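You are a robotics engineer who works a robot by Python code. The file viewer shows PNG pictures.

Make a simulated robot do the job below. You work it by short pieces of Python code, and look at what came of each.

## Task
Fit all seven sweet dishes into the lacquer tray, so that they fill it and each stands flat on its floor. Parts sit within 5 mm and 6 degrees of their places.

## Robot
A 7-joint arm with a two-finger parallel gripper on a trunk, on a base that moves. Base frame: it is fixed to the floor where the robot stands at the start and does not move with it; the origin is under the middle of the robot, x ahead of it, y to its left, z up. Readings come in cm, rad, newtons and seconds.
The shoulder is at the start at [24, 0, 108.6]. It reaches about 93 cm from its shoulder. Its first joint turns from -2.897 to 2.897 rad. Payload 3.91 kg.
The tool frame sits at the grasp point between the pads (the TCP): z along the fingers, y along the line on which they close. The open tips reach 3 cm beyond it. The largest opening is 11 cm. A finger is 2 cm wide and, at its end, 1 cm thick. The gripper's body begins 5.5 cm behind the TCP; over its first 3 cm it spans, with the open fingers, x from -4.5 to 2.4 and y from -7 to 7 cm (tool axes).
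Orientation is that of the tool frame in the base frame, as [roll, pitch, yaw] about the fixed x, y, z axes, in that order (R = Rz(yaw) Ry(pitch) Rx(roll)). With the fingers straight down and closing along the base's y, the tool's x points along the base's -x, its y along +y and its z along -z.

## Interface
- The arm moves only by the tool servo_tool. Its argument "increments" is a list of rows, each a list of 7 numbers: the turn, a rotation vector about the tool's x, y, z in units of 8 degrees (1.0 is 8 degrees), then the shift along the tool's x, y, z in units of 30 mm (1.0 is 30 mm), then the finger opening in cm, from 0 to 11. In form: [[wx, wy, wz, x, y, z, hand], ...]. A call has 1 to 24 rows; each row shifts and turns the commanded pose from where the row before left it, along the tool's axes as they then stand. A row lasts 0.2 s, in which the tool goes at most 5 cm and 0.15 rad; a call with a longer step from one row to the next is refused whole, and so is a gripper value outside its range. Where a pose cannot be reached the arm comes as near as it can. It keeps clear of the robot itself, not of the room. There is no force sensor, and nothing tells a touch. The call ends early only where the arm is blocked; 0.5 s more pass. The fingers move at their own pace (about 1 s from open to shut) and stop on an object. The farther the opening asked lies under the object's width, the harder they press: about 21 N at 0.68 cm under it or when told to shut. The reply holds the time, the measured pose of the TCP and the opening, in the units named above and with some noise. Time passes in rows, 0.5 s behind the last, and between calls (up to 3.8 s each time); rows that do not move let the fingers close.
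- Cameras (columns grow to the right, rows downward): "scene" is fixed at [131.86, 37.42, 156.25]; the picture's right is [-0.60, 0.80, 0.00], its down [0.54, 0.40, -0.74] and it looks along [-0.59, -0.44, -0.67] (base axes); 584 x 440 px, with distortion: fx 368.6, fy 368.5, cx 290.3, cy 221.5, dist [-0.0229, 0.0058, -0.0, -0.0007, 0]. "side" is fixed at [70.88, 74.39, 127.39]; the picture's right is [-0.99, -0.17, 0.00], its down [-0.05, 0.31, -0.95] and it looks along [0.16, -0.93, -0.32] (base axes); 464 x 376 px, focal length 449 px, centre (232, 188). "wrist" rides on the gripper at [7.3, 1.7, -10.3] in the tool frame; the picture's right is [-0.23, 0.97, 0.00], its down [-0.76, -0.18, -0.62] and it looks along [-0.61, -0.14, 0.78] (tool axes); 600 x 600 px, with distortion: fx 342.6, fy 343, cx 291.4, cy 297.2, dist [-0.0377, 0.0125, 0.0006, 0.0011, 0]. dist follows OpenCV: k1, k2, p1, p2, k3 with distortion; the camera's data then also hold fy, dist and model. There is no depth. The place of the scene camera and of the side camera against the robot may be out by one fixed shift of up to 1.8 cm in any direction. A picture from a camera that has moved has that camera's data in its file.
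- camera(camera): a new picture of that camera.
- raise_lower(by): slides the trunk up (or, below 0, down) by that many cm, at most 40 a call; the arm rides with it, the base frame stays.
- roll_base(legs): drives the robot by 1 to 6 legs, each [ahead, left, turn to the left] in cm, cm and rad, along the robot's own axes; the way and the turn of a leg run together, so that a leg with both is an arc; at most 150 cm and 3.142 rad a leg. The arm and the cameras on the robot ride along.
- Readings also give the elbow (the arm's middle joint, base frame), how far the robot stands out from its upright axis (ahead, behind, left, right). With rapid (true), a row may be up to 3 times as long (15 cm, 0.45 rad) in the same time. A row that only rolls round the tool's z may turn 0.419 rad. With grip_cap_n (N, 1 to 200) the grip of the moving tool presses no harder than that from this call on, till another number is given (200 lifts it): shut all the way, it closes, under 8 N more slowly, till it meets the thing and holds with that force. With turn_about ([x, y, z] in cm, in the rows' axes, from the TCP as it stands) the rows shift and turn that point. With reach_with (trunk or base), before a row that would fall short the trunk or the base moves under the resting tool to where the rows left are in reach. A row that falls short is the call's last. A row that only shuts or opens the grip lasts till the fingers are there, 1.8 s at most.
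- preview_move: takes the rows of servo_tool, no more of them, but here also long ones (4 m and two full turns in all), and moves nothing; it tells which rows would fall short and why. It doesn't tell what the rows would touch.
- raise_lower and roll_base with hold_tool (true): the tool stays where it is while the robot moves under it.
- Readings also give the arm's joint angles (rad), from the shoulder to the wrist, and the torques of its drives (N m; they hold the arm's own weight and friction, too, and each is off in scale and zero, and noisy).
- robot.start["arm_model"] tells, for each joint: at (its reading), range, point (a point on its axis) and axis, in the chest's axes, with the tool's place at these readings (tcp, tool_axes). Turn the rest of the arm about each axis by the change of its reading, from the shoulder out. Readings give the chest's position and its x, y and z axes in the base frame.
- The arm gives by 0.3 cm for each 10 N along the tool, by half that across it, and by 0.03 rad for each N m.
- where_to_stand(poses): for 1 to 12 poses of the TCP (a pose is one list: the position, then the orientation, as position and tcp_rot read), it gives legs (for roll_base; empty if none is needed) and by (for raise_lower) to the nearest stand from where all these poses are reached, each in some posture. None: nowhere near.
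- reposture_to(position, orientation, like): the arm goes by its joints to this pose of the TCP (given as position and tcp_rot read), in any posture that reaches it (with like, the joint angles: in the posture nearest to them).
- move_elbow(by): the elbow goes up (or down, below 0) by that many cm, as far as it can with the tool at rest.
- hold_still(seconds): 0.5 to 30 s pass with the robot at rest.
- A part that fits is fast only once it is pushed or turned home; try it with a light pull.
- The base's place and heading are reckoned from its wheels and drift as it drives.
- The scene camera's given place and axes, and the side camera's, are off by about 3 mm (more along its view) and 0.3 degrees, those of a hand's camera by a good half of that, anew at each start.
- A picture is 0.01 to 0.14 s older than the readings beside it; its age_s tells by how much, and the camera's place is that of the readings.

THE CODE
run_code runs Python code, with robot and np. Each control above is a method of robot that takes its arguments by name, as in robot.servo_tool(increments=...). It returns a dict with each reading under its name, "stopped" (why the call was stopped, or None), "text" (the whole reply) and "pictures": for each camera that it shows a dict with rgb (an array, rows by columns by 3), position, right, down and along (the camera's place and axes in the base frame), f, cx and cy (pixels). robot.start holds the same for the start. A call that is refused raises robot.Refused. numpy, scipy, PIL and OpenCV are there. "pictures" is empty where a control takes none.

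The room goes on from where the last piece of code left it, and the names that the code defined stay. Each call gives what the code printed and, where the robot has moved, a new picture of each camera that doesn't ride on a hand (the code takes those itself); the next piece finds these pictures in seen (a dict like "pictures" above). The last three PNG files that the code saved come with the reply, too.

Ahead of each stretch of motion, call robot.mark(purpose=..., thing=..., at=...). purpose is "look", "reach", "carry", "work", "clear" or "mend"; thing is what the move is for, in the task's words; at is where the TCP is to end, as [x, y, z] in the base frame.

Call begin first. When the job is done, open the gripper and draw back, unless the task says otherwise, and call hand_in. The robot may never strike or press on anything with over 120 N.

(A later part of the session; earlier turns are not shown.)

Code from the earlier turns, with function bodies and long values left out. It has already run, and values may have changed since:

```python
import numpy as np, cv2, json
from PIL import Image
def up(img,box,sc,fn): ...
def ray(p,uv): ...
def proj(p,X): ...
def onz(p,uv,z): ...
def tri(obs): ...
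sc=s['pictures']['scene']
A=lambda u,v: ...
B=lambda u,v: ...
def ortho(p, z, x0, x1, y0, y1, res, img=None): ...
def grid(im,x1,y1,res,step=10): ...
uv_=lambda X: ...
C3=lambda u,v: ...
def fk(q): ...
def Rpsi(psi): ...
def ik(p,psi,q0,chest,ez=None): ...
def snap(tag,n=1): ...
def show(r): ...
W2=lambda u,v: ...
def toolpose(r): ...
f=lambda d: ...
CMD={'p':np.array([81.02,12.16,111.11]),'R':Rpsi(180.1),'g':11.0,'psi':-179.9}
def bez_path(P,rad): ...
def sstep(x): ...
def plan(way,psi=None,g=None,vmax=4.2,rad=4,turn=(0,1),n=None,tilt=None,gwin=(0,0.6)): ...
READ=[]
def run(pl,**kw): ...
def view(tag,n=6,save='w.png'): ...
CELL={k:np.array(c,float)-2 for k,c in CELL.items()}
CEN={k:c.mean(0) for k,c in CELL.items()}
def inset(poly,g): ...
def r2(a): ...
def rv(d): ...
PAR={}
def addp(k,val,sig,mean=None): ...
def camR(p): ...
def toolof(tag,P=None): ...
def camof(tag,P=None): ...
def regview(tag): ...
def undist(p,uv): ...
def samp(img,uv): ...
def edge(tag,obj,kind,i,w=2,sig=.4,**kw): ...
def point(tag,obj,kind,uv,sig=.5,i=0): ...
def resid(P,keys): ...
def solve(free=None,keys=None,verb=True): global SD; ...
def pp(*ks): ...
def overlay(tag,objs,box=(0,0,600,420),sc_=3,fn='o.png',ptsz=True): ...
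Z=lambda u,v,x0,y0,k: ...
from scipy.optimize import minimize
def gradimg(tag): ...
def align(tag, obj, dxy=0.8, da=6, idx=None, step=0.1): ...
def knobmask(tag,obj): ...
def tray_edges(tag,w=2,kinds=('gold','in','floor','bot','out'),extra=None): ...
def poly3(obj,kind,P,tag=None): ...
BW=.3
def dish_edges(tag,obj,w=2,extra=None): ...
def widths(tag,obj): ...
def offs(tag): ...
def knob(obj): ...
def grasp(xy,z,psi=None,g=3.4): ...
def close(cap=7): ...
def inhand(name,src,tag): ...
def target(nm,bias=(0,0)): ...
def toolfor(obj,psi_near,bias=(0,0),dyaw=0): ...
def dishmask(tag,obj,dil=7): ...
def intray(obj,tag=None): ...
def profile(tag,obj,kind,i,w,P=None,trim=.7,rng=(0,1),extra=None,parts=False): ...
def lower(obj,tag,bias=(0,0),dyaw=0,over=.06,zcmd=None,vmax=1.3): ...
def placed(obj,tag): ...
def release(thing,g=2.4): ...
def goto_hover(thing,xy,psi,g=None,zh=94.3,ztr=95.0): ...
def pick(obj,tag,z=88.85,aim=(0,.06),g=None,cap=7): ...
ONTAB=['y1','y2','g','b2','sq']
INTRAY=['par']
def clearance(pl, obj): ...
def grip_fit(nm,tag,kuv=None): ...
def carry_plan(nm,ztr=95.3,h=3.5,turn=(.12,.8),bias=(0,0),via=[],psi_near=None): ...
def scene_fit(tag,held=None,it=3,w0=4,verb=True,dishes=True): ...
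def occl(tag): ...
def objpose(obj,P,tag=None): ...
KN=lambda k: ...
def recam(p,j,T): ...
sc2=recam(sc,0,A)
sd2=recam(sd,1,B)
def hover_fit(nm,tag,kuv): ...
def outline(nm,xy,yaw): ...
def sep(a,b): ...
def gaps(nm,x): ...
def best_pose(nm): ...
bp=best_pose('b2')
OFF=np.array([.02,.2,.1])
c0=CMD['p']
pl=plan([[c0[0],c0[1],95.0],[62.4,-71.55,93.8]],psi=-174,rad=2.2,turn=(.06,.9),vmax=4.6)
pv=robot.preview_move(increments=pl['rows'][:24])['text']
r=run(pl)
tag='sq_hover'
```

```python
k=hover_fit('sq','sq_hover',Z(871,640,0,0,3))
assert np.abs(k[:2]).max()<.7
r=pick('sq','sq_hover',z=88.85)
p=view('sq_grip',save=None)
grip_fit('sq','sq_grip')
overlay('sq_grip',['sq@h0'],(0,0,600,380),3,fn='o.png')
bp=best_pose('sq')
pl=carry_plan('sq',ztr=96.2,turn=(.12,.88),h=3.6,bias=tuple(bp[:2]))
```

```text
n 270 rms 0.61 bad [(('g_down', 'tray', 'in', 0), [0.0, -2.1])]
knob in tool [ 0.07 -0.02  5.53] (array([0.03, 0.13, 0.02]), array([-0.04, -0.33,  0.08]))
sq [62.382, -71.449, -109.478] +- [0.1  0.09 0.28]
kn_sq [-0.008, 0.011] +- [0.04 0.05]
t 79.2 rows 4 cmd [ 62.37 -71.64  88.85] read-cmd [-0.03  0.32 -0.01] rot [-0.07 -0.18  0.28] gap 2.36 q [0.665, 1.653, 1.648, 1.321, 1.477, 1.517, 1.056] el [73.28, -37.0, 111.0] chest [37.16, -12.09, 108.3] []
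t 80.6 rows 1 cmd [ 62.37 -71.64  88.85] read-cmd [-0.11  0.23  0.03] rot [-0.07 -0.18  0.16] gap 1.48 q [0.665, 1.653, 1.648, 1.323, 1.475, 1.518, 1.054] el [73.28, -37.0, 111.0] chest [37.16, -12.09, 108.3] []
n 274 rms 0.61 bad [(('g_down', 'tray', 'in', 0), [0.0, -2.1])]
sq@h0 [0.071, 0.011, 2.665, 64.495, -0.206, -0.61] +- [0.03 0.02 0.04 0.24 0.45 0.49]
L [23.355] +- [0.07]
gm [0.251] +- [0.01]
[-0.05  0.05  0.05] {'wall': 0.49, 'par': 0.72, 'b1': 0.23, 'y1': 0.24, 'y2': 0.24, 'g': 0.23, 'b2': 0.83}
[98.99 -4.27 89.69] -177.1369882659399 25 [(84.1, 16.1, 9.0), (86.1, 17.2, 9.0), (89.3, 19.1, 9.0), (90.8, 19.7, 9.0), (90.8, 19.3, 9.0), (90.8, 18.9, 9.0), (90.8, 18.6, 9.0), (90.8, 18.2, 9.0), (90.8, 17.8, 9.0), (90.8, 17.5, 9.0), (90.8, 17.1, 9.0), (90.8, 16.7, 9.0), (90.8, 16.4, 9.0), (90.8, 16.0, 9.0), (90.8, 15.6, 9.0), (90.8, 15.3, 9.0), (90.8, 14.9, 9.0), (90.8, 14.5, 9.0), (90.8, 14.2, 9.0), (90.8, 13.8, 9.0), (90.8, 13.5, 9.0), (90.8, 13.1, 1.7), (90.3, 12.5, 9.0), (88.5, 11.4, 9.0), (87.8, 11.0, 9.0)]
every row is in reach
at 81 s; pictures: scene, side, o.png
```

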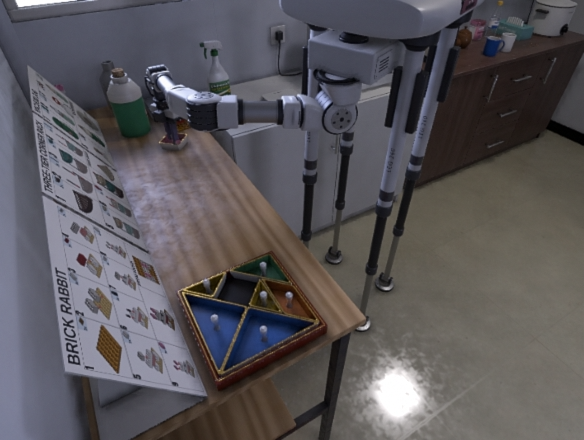

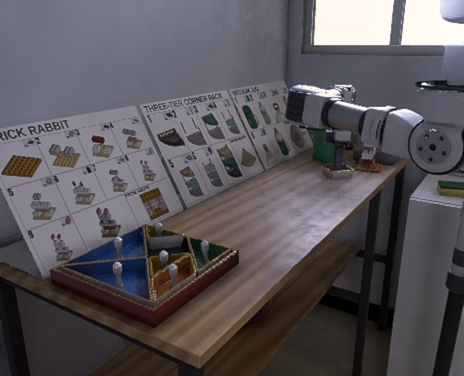

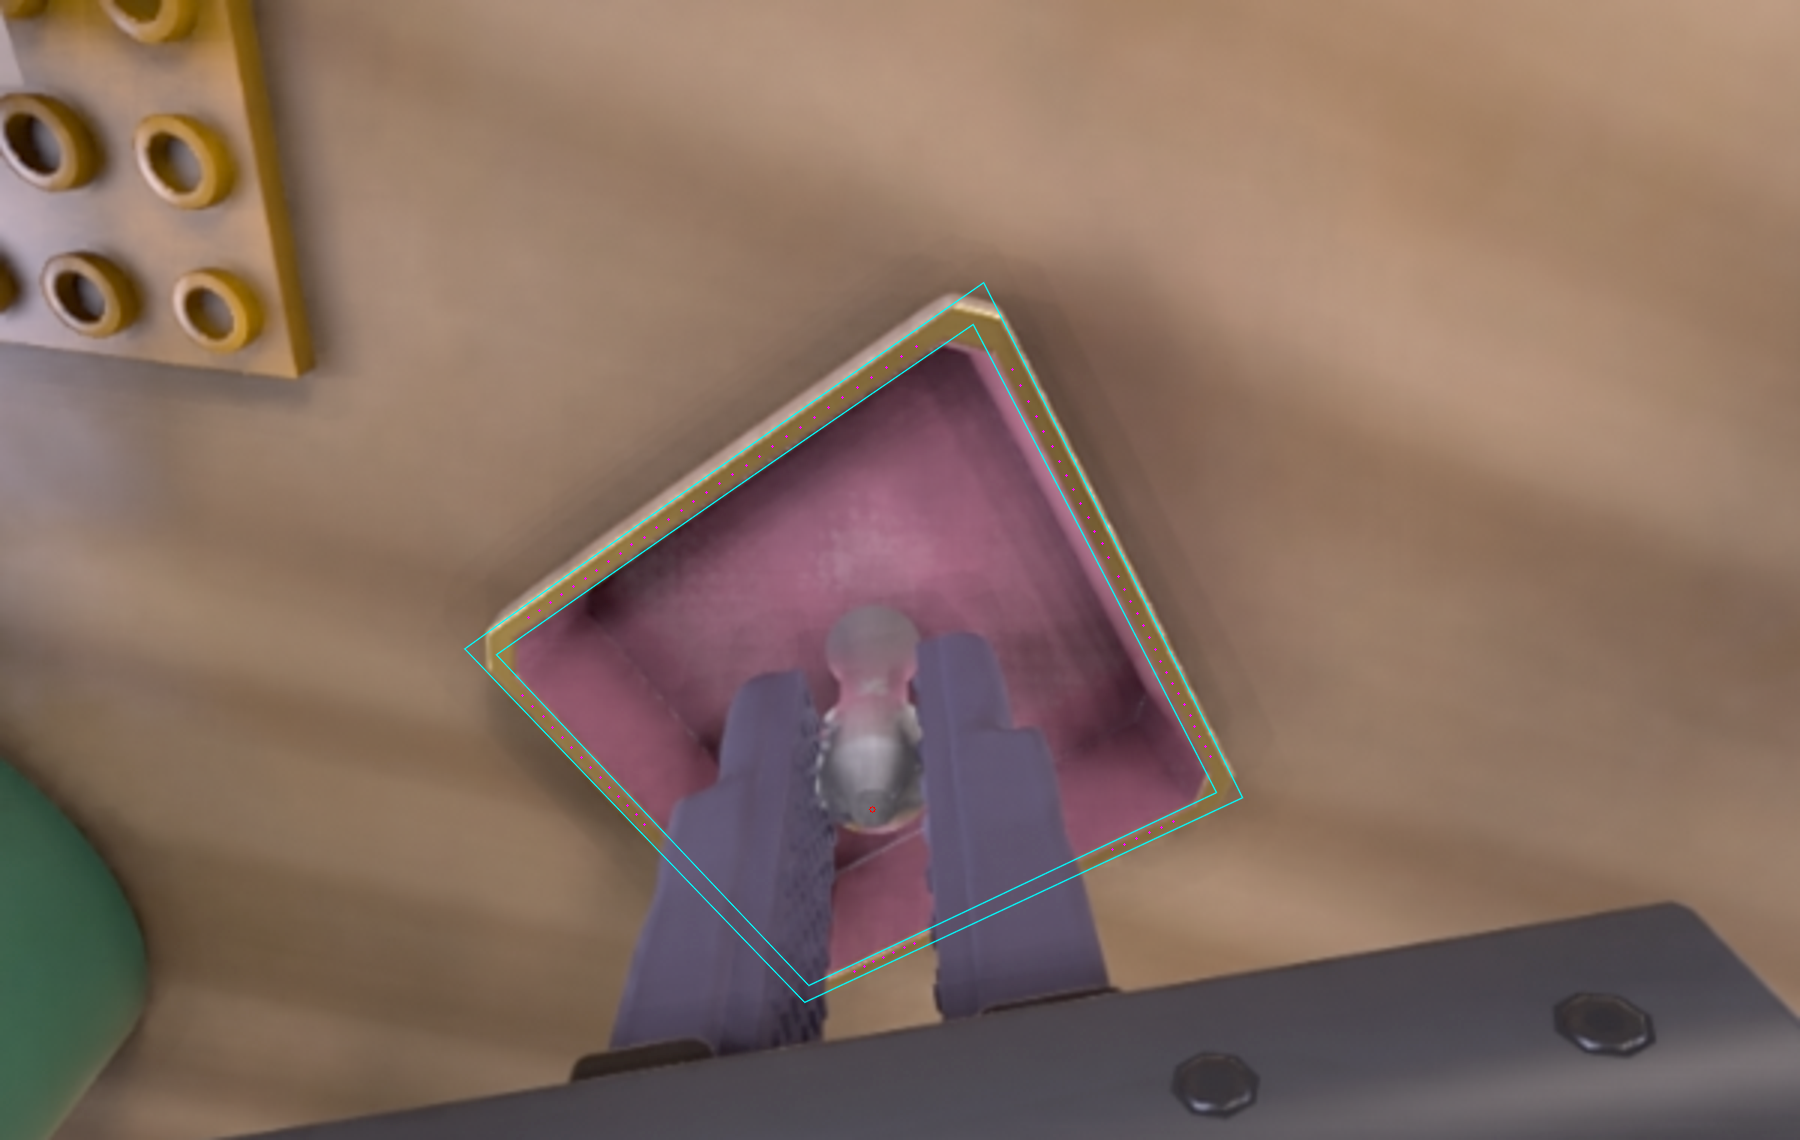

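```python
ONTAB.remove('sq')
T,psi=toolfor('sq@h0',-177,tuple(bp[:2]));c0=CMD['p'];hov=T-OFF+[0,0,3.6]
pl=plan([[c0[0],c0[1],96.2],[hov[0],hov[1],96.2],hov],psi=psi,vmax=4.3,rad=2,turn=(.12,.88))
print(len(pl['rows']),[tuple(float(a) for a in x) for x in clearance(pl,'sq@h0')][-6:]);pv=robot.preview_move(increments=pl['rows'])['text'];assert pv.startswith('every row')
robot.mark(purpose='carry',thing='square sweet dish',at=[float(x) for x in T])
r=run(pl)
p=view('sq_over',save=None);tag='sq_over'
addp('sq@h1',PAR['sq@h0'],[.1,.1,.05,2,.5,.5])
scene_fit(tag,'sq@h1');bp=best_pose('sq')
overlay(tag,['tray','sq@h1']+[k+'@t' for k in INTRAY],(0,0,600,420),3,fn='o.png')
```

```text
23 [(90.8, 13.9, 9.0), (90.8, 13.5, 9.0), (90.8, 13.1, 1.7), (90.5, 12.6, 9.0), (88.5, 11.4, 9.0), (87.8, 11.0, 9.0)]
t 85.7 rows 23 cmd [98.97 -4.47 93.19] read-cmd [-0.05  0.17  0.16] rot [0.19 0.24 0.15] gap 1.48 q [-0.995, 1.609, 1.464, 1.698, 1.518, 1.677, 2.384] el [69.71, 16.05, 109.87] chest [37.07, -12.14, 108.24] []
n 294 rms 0.63 bad [(('g_down', 'tray', 'in', 0), [0.0, -2.1]), (('sq_over', 'y1@t', 'm', 0), [-1.8, -1.3])]
par [-0.1   0.03  0.04] [ 0.    0.   -0.51] | b1 [-0.16 -0.01  0.04] [0.   0.   0.05] | y1 [-0.   -0.06  0.04] [0.   0.   0.25] | y2 [ 0.05 -0.01  0.04] [ 0.    0.   -0.03] | g [0.01 0.07 0.04] [0.   0.   0.17] | b2 [-0.01  0.04  0.04] [0.   0.   0.25] | 
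HELD [-0.08  0.14  3.64] [-0.81  0.15  0.1 ] offs [0.1  0.18 0.17] [0.12 0.19 0.12]
sq@h1 [0.056, 0.018, 2.691, 64.459, -0.353, -0.485] +- [0.02 0.02 0.03 0.23 0.34 0.36]
tray [101.093, 1.097, -112.659] +- [0.03 0.02 0.09]
hi [11.688] +- [0.02]
L [23.397] +- [0.07]
gm [0.259] +- [0.01]
zfl [84.211] +- [0.04]
[-0.06  0.06  0.05] {'wall': 0.49, 'par': 0.73, 'b1': 0.23, 'y1': 0.24, 'y2': 0.24, 'g': 0.23, 'b2': 0.81}
at 86 s; pictures: scene, side, o.png
```

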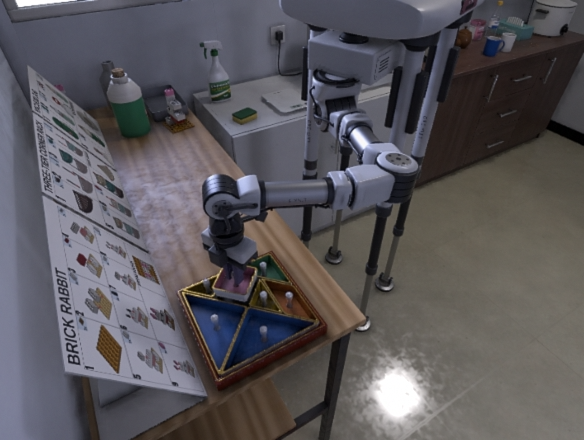

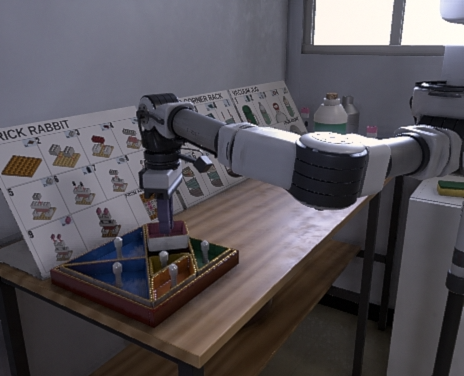

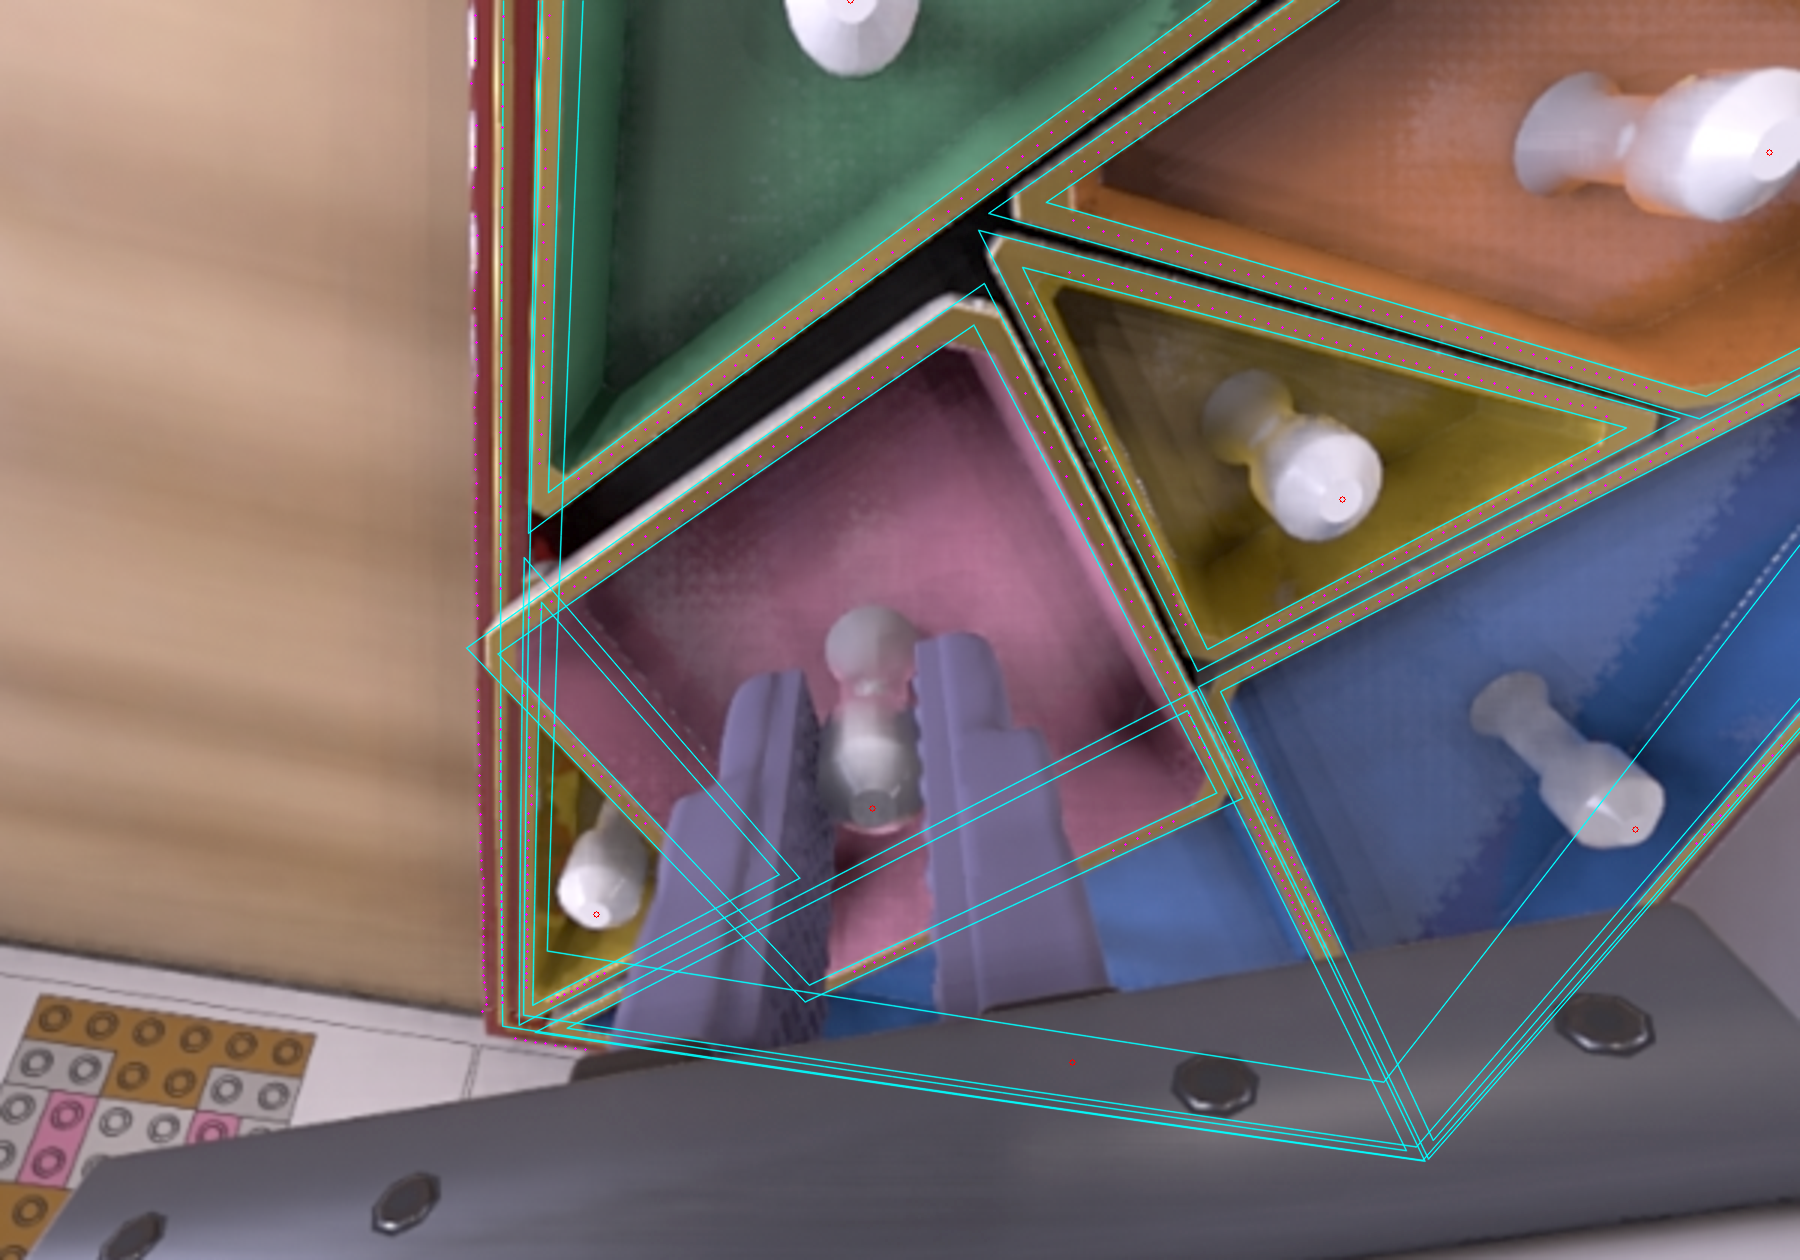

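```python
r=lower('sq@h1','sq_over',bias=(-.05,.05),over=.05,vmax=1.1)
p=view('sq_down');tag='sq_down'
addp('sq@h2',PAR['sq@h1'],[.1,.1,.15,2,.5,.5])
scene_fit(tag,'sq@h2');print(r['joint torques'],READ[-2][1]['joint torques']);pp('dzt','hr','ztab')
```

```text
t 87.1 rows 6 cmd [98.88 -4.47 89.5 ] read-cmd [-0.02  0.23  0.11] rot [0.09 0.12 0.25] gap 1.49 q [-1.005, 1.566, 1.517, 1.719, 1.569, 1.628, 2.381] el [69.08, 16.5, 108.07] chest [37.05, -12.14, 108.25] []
n 313 rms 0.62 bad [(('g_down', 'tray', 'in', 0), [0.0, -2.1]), (('sq_over', 'y1@t', 'm', 0), [-1.8, -1.4])]
par [-0.11  0.03  0.04] [ 0.    0.   -0.49] | b1 [-0.15 -0.01  0.04] [0.   0.   0.05] | y1 [-0.   -0.06  0.04] [0.   0.   0.26] | y2 [ 0.06 -0.02  0.04] [ 0.    0.   -0.02] | g [0.02 0.1  0.04] [0.   0.   0.13] | b2 [-0.01  0.04  0.04] [0.   0.   0.24] | 
HELD [-0.02 -0.09  0.1 ] [-0.61 -0.21 -0.19] offs [-0.01  0.17  0.24] [0.1  0.11 0.21]
sq@h2 [0.087, 0.044, 2.621, 64.178, 0.032, -0.542] +- [0.03 0.03 0.04 0.26 0.37 0.37]
tray [101.095, 1.093, -112.659] +- [0.02 0.02 0.09]
hi [11.692] +- [0.02]
L [23.396] +- [0.07]
gm [0.257] +- [0.01]
zfl [84.204] +- [0.03]
[-1.27, 14.77, -7.69, 0.43, 0.19, 0.0, 0.12] [-0.71, 17.13, -9.86, 0.22, 0.16, -0.03, 0.16]
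dzt [0.039] +- [0.04]
hr [2.813] +- [0.03]
ztab [83.404] +- [0.04]
at 87 s; pictures: scene, side, w.png
```

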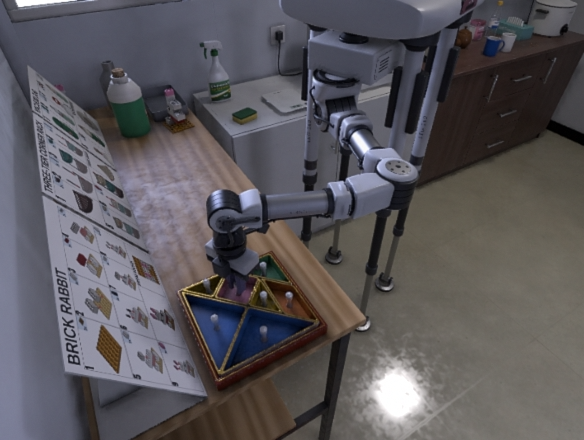

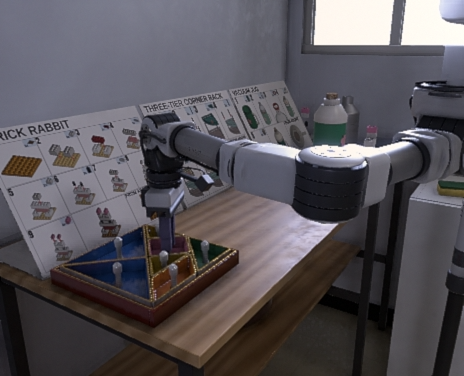

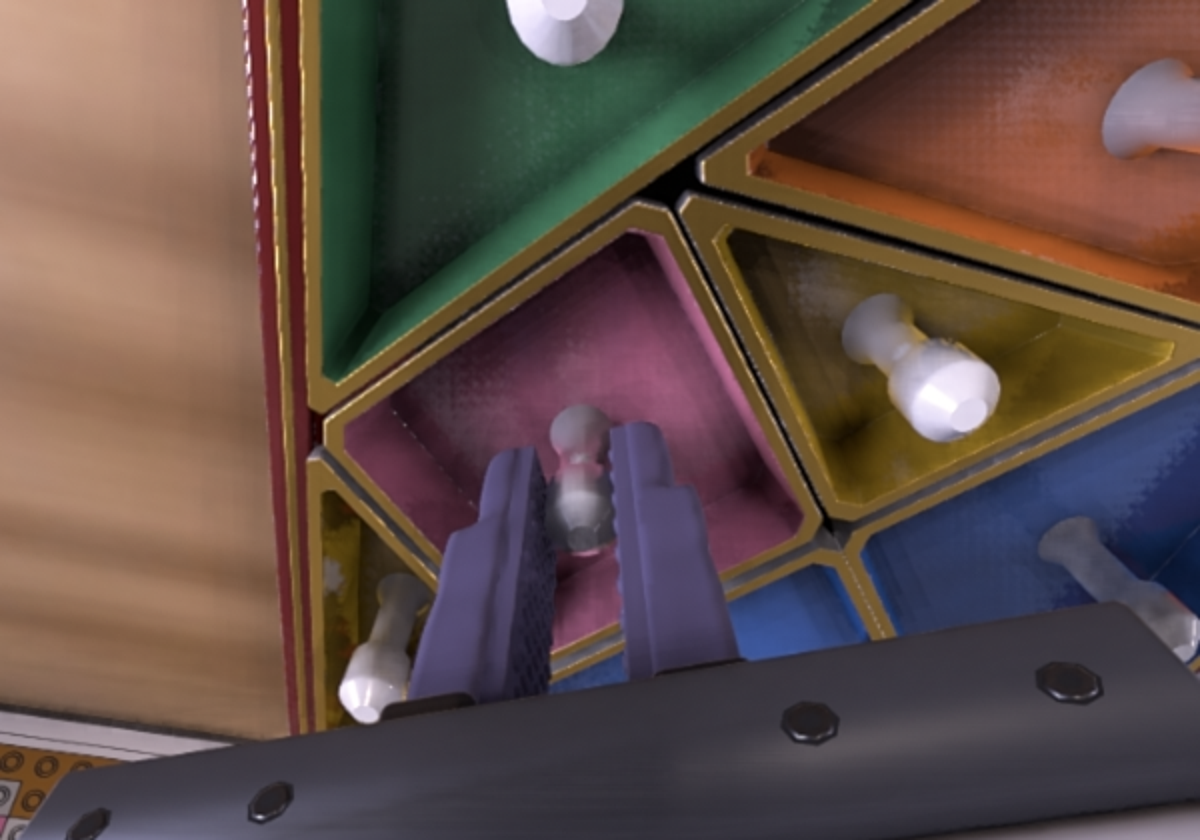

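```python
placed('sq@h2','sq_down');INTRAY.append('sq')
r=release('square sweet dish',2.4);c0=CMD['p']
robot.mark(purpose='clear',thing='lacquer tray with the seven sweet dishes',at=[92.5,-1,109])
pl=plan([[c0[0],c0[1],97],[92.5,-1,109]],psi=-172,g=11,rad=3,turn=(.3,1),gwin=(.55,.56))
pv=robot.preview_move(increments=pl['rows'])['text'];print(pv,np.round(pl['ps'],1).tolist(),[x[6] for x in pl['rows']]);assert pv.startswith('every row')
r=run(pl)
p=view('final',n=10,save=None);tag='final'
scene_fit(tag)
up(p['rgb'],(80,20,500,380),4,'a.png')
overlay(tag,['tray']+[k+'@t' for k in INTRAY],(80,20,500,380),4,fn='o.png',ptsz=False)
```

```text
t 87.7 rows 1 cmd [98.88 -4.47 89.5 ] read-cmd [-0.07  0.24  0.02] rot [0.09 0.12 0.25] gap 2.35 q [-1.007, 1.564, 1.518, 1.719, 1.571, 1.625, 2.381] el [69.31, 16.5, 107.86] chest [37.07, -12.14, 108.23] []
every row is in reach [[98.9, -4.5, 90.1], [98.9, -4.5, 91.9], [98.8, -4.5, 94.8], [98.1, -4.0, 98.3], [96.6, -3.2, 101.4], [94.9, -2.3, 104.4], [93.6, -1.6, 107.0], [92.8, -1.1, 108.5], [92.5, -1.0, 109.0]] [2.4, 2.4, 2.4, 2.4, 7.177777777777756, 11.0, 11.0, 11.0, 11.0]
t 90.1 rows 9 cmd [ 92.5  -1.  109. ] read-cmd [-0.07  0.37  0.06] rot [ 0.26  0.04 -0.06] gap 10.98 q [-1.183, 1.888, 1.272, 1.758, 1.197, 1.792, 2.344] el [62.89, 18.06, 120.46] chest [37.13, -12.16, 108.22] []
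n 343 rms 0.72 bad [(('g_down', 'tray', 'in', 0), [0.1, -2.0]), (('sq_over', 'y1@t', 'm', 0), [-1.7, -1.4]), (('final', 'b1@t', 'm', 0), [1.7, 1.5]), (('final', 'y1@t', 'm', 0), [-0.5, -1.5]), (('final', 'y1@t', 'm', 2), [-1.7, -0.5]), (('final', 'b2@t', 'm', 1), [2.1, 1.6])]
par [-0.1   0.03  0.03] [ 0.    0.   -0.47] | b1 [-0.15 -0.01  0.03] [0.   0.   0.08] | y1 [ 0.   -0.06  0.03] [0.   0.   0.27] | y2 [ 0.06 -0.04  0.03] [ 0.    0.   -0.01] | g [0.   0.06 0.03] [ 0.    0.   -0.03] | b2 [-0.    0.05  0.03] [0.  0.  0.2] | sq [-0.02 -0.04  0.03] [ 0.    0.   -0.07] | tray [101.088, 1.097, -112.664] +- [0.02 0.02 0.08]
hi [11.686] +- [0.02]
L [23.41] +- [0.06]
gm [0.262] +- [0.01]
zfl [84.2] +- [0.03]
at 90 s; pictures: scene, side, a.png, o.png
```

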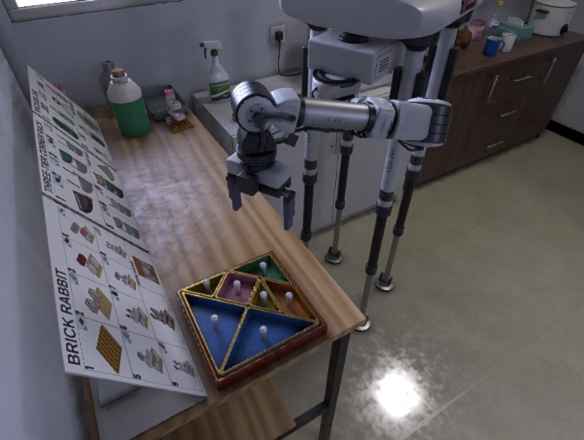

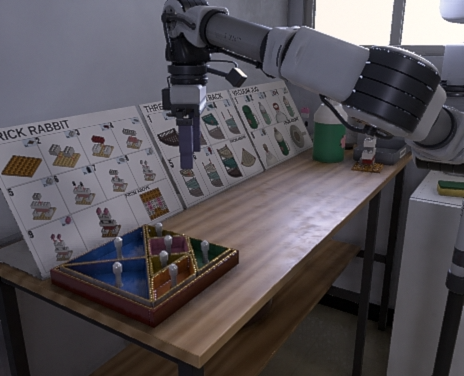

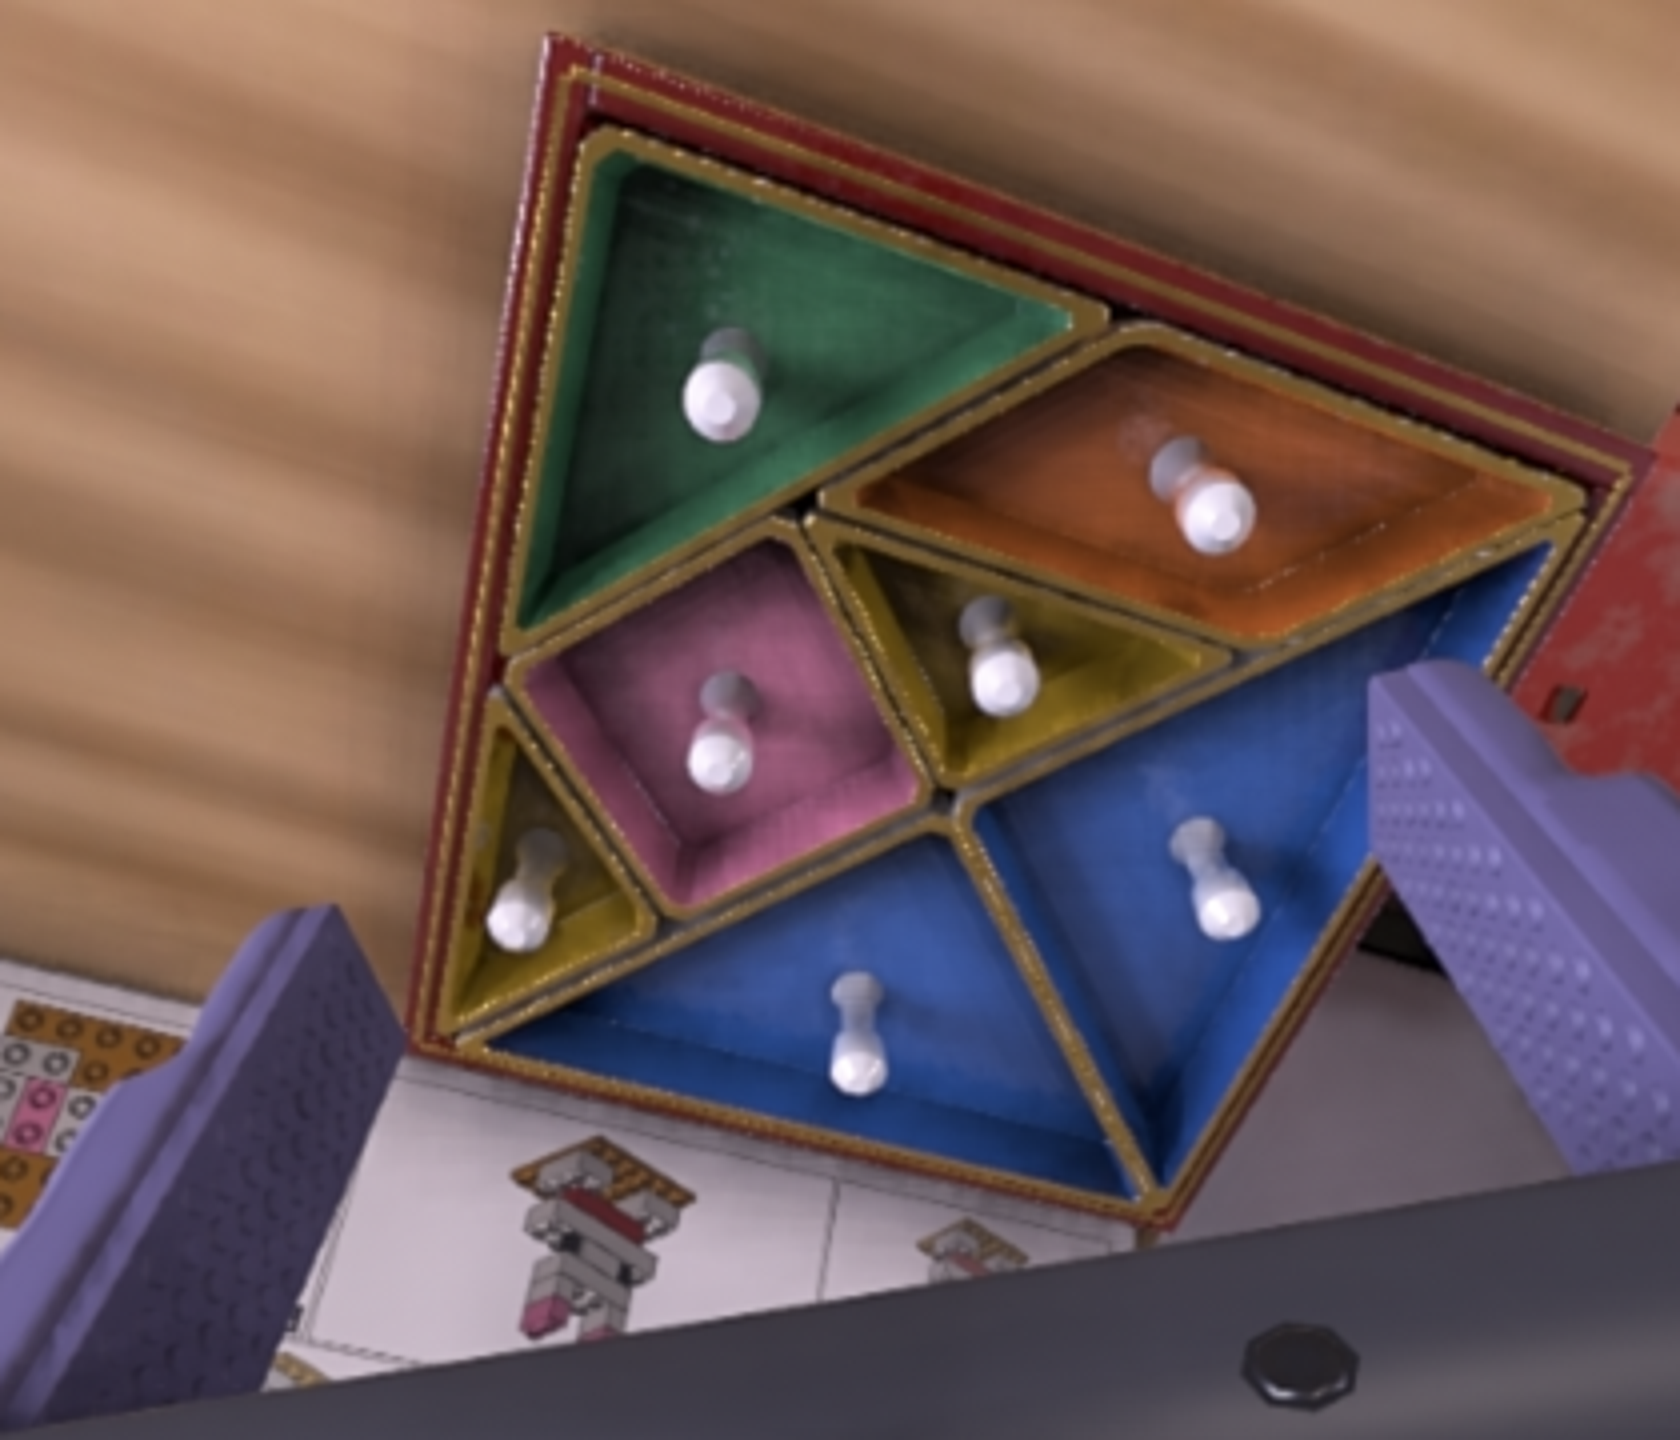

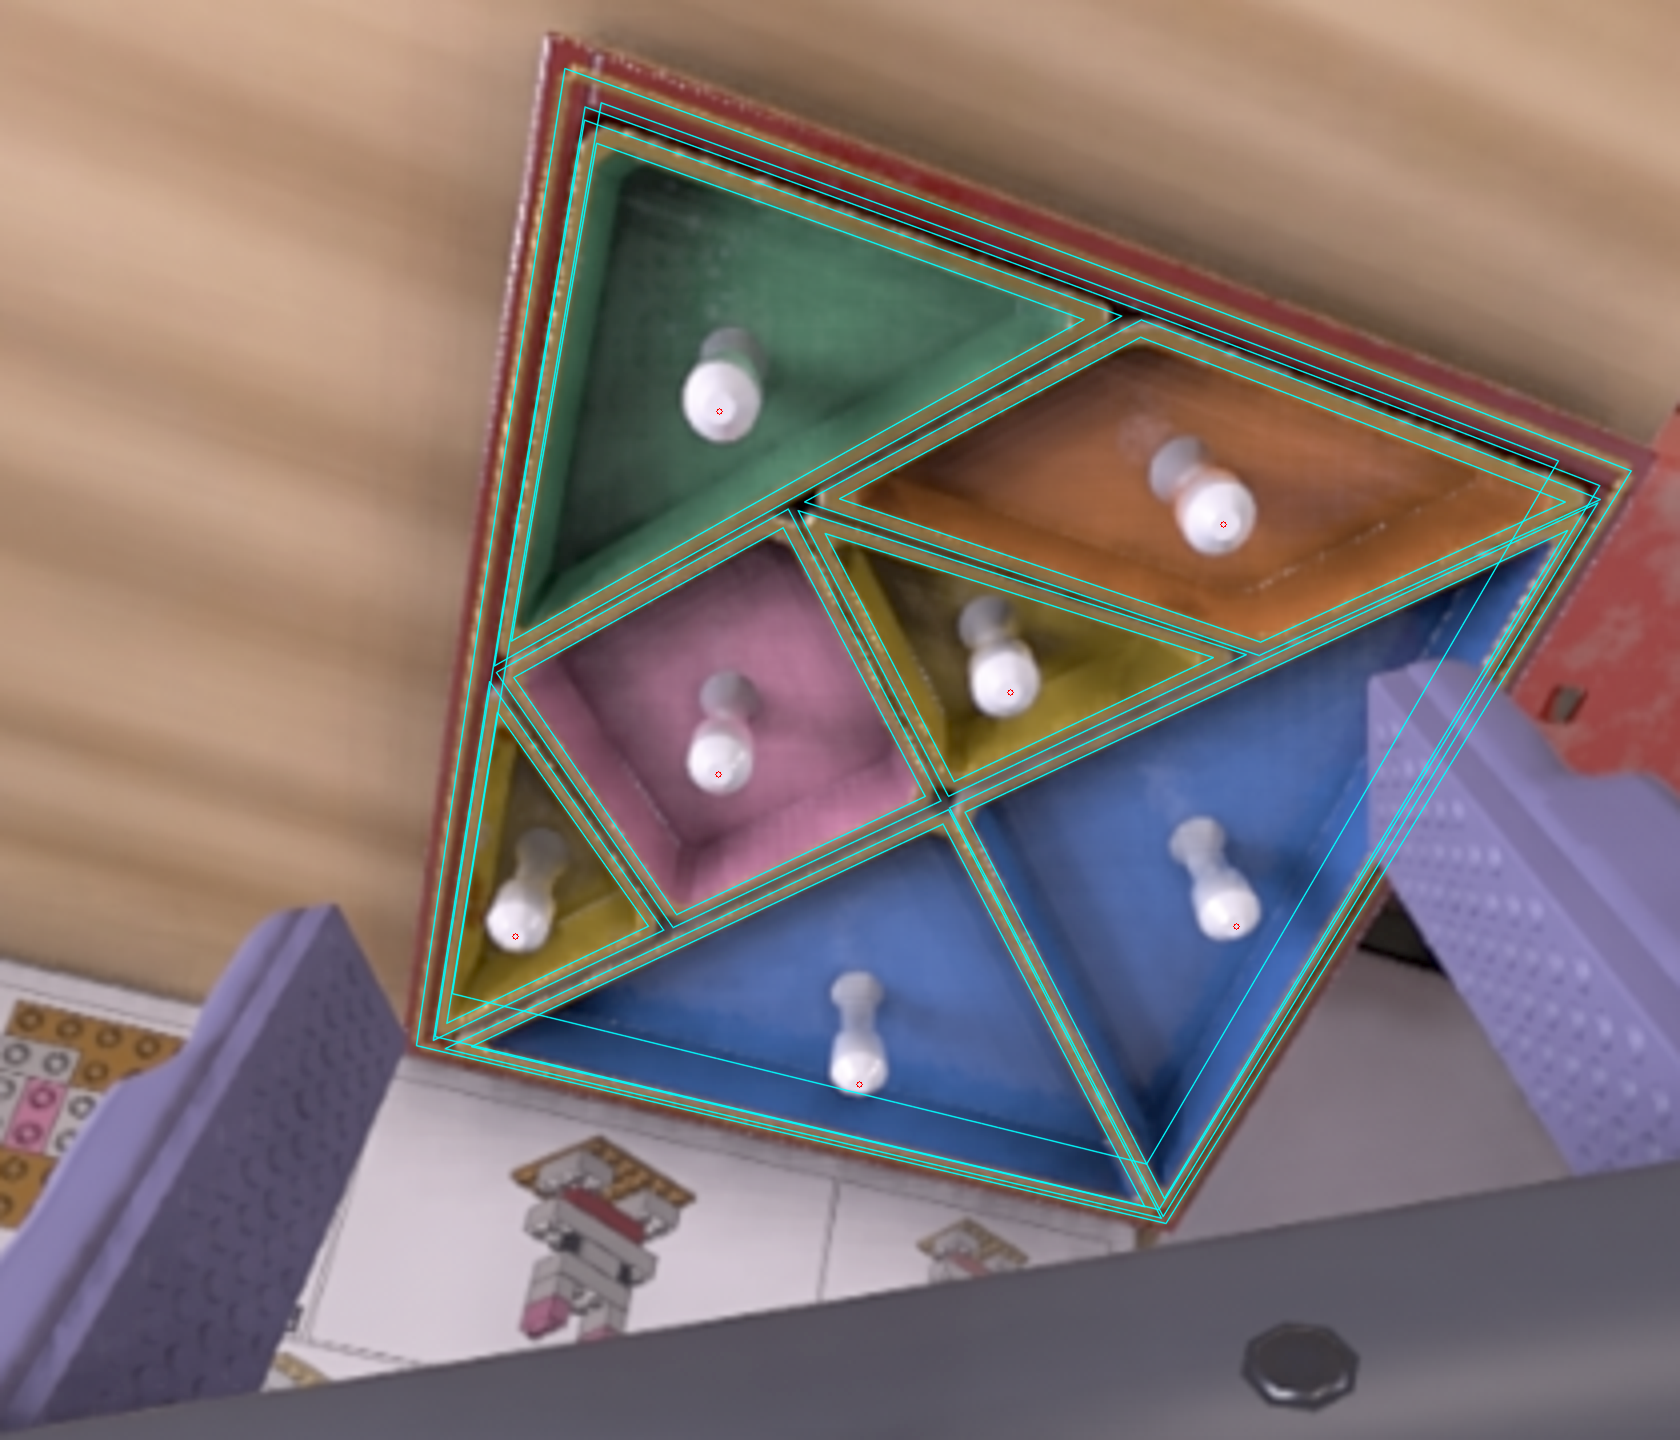

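```python
f1=np.mean([robot.camera(camera='side')['pictures']['side']['rgb'].astype(float) for i in range(8)],0).astype(np.uint8)
f2=np.mean([robot.camera(camera='scene')['pictures']['scene']['rgb'].astype(float) for i in range(8)],0).astype(np.uint8)
box=(40,205,250,335);im=np.array(Image.fromarray(f1).crop(box).resize((210*8,130*8),Image.BICUBIC));im=(255*(im/255.)**.7).astype(np.uint8)
for k in INTRAY:
    u=(proj(sd2,knob(k+'@t'))[0]-box[:2]+.5)*8;cv2.circle(im,(int(u[0]),int(u[1])),4,(255,0,0),1)
    for u in (proj(sd2,poly3(k+'@t','m',PAR))-box[:2]+.5)*8: cv2.circle(im,(int(u[0]),int(u[1])),3,(0,255,255),1)
Image.fromarray(im).save('a.png')
a=np.hstack([sc['rgb'][20:420,10:380],f2[20:420,10:380]]);Image.fromarray(a).resize((a.shape[1]*2,a.shape[0]*2),Image.BICUBIC).save('b.png')
```

```text
at 90 s; pictures: a.png, b.png
```

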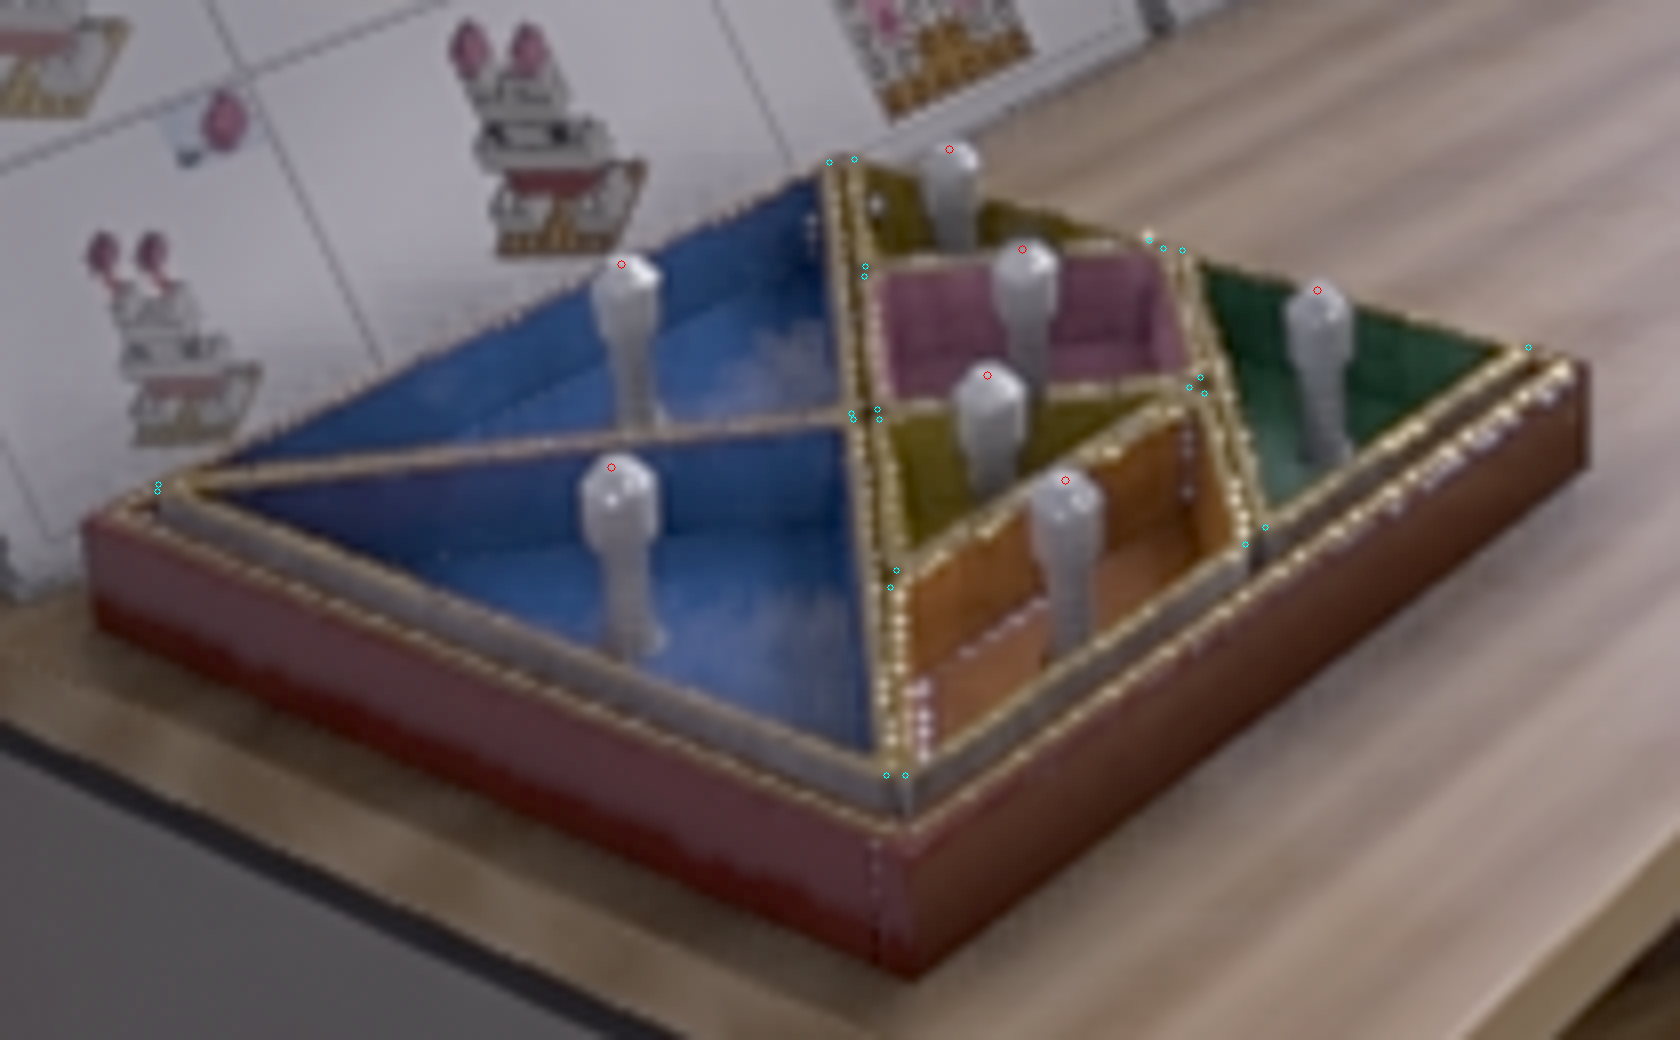

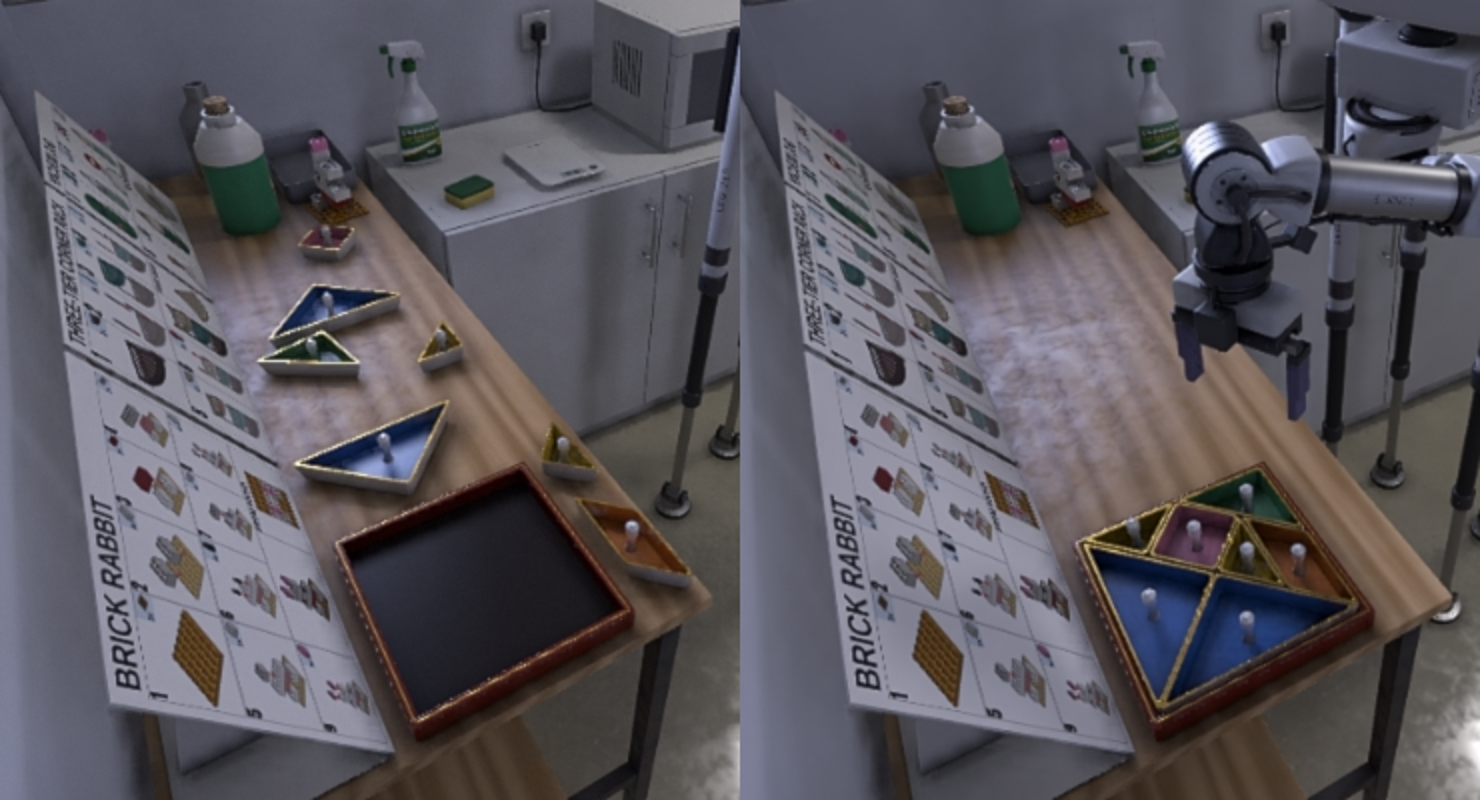

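Request:
hand_in()

```text
Handed in.
```

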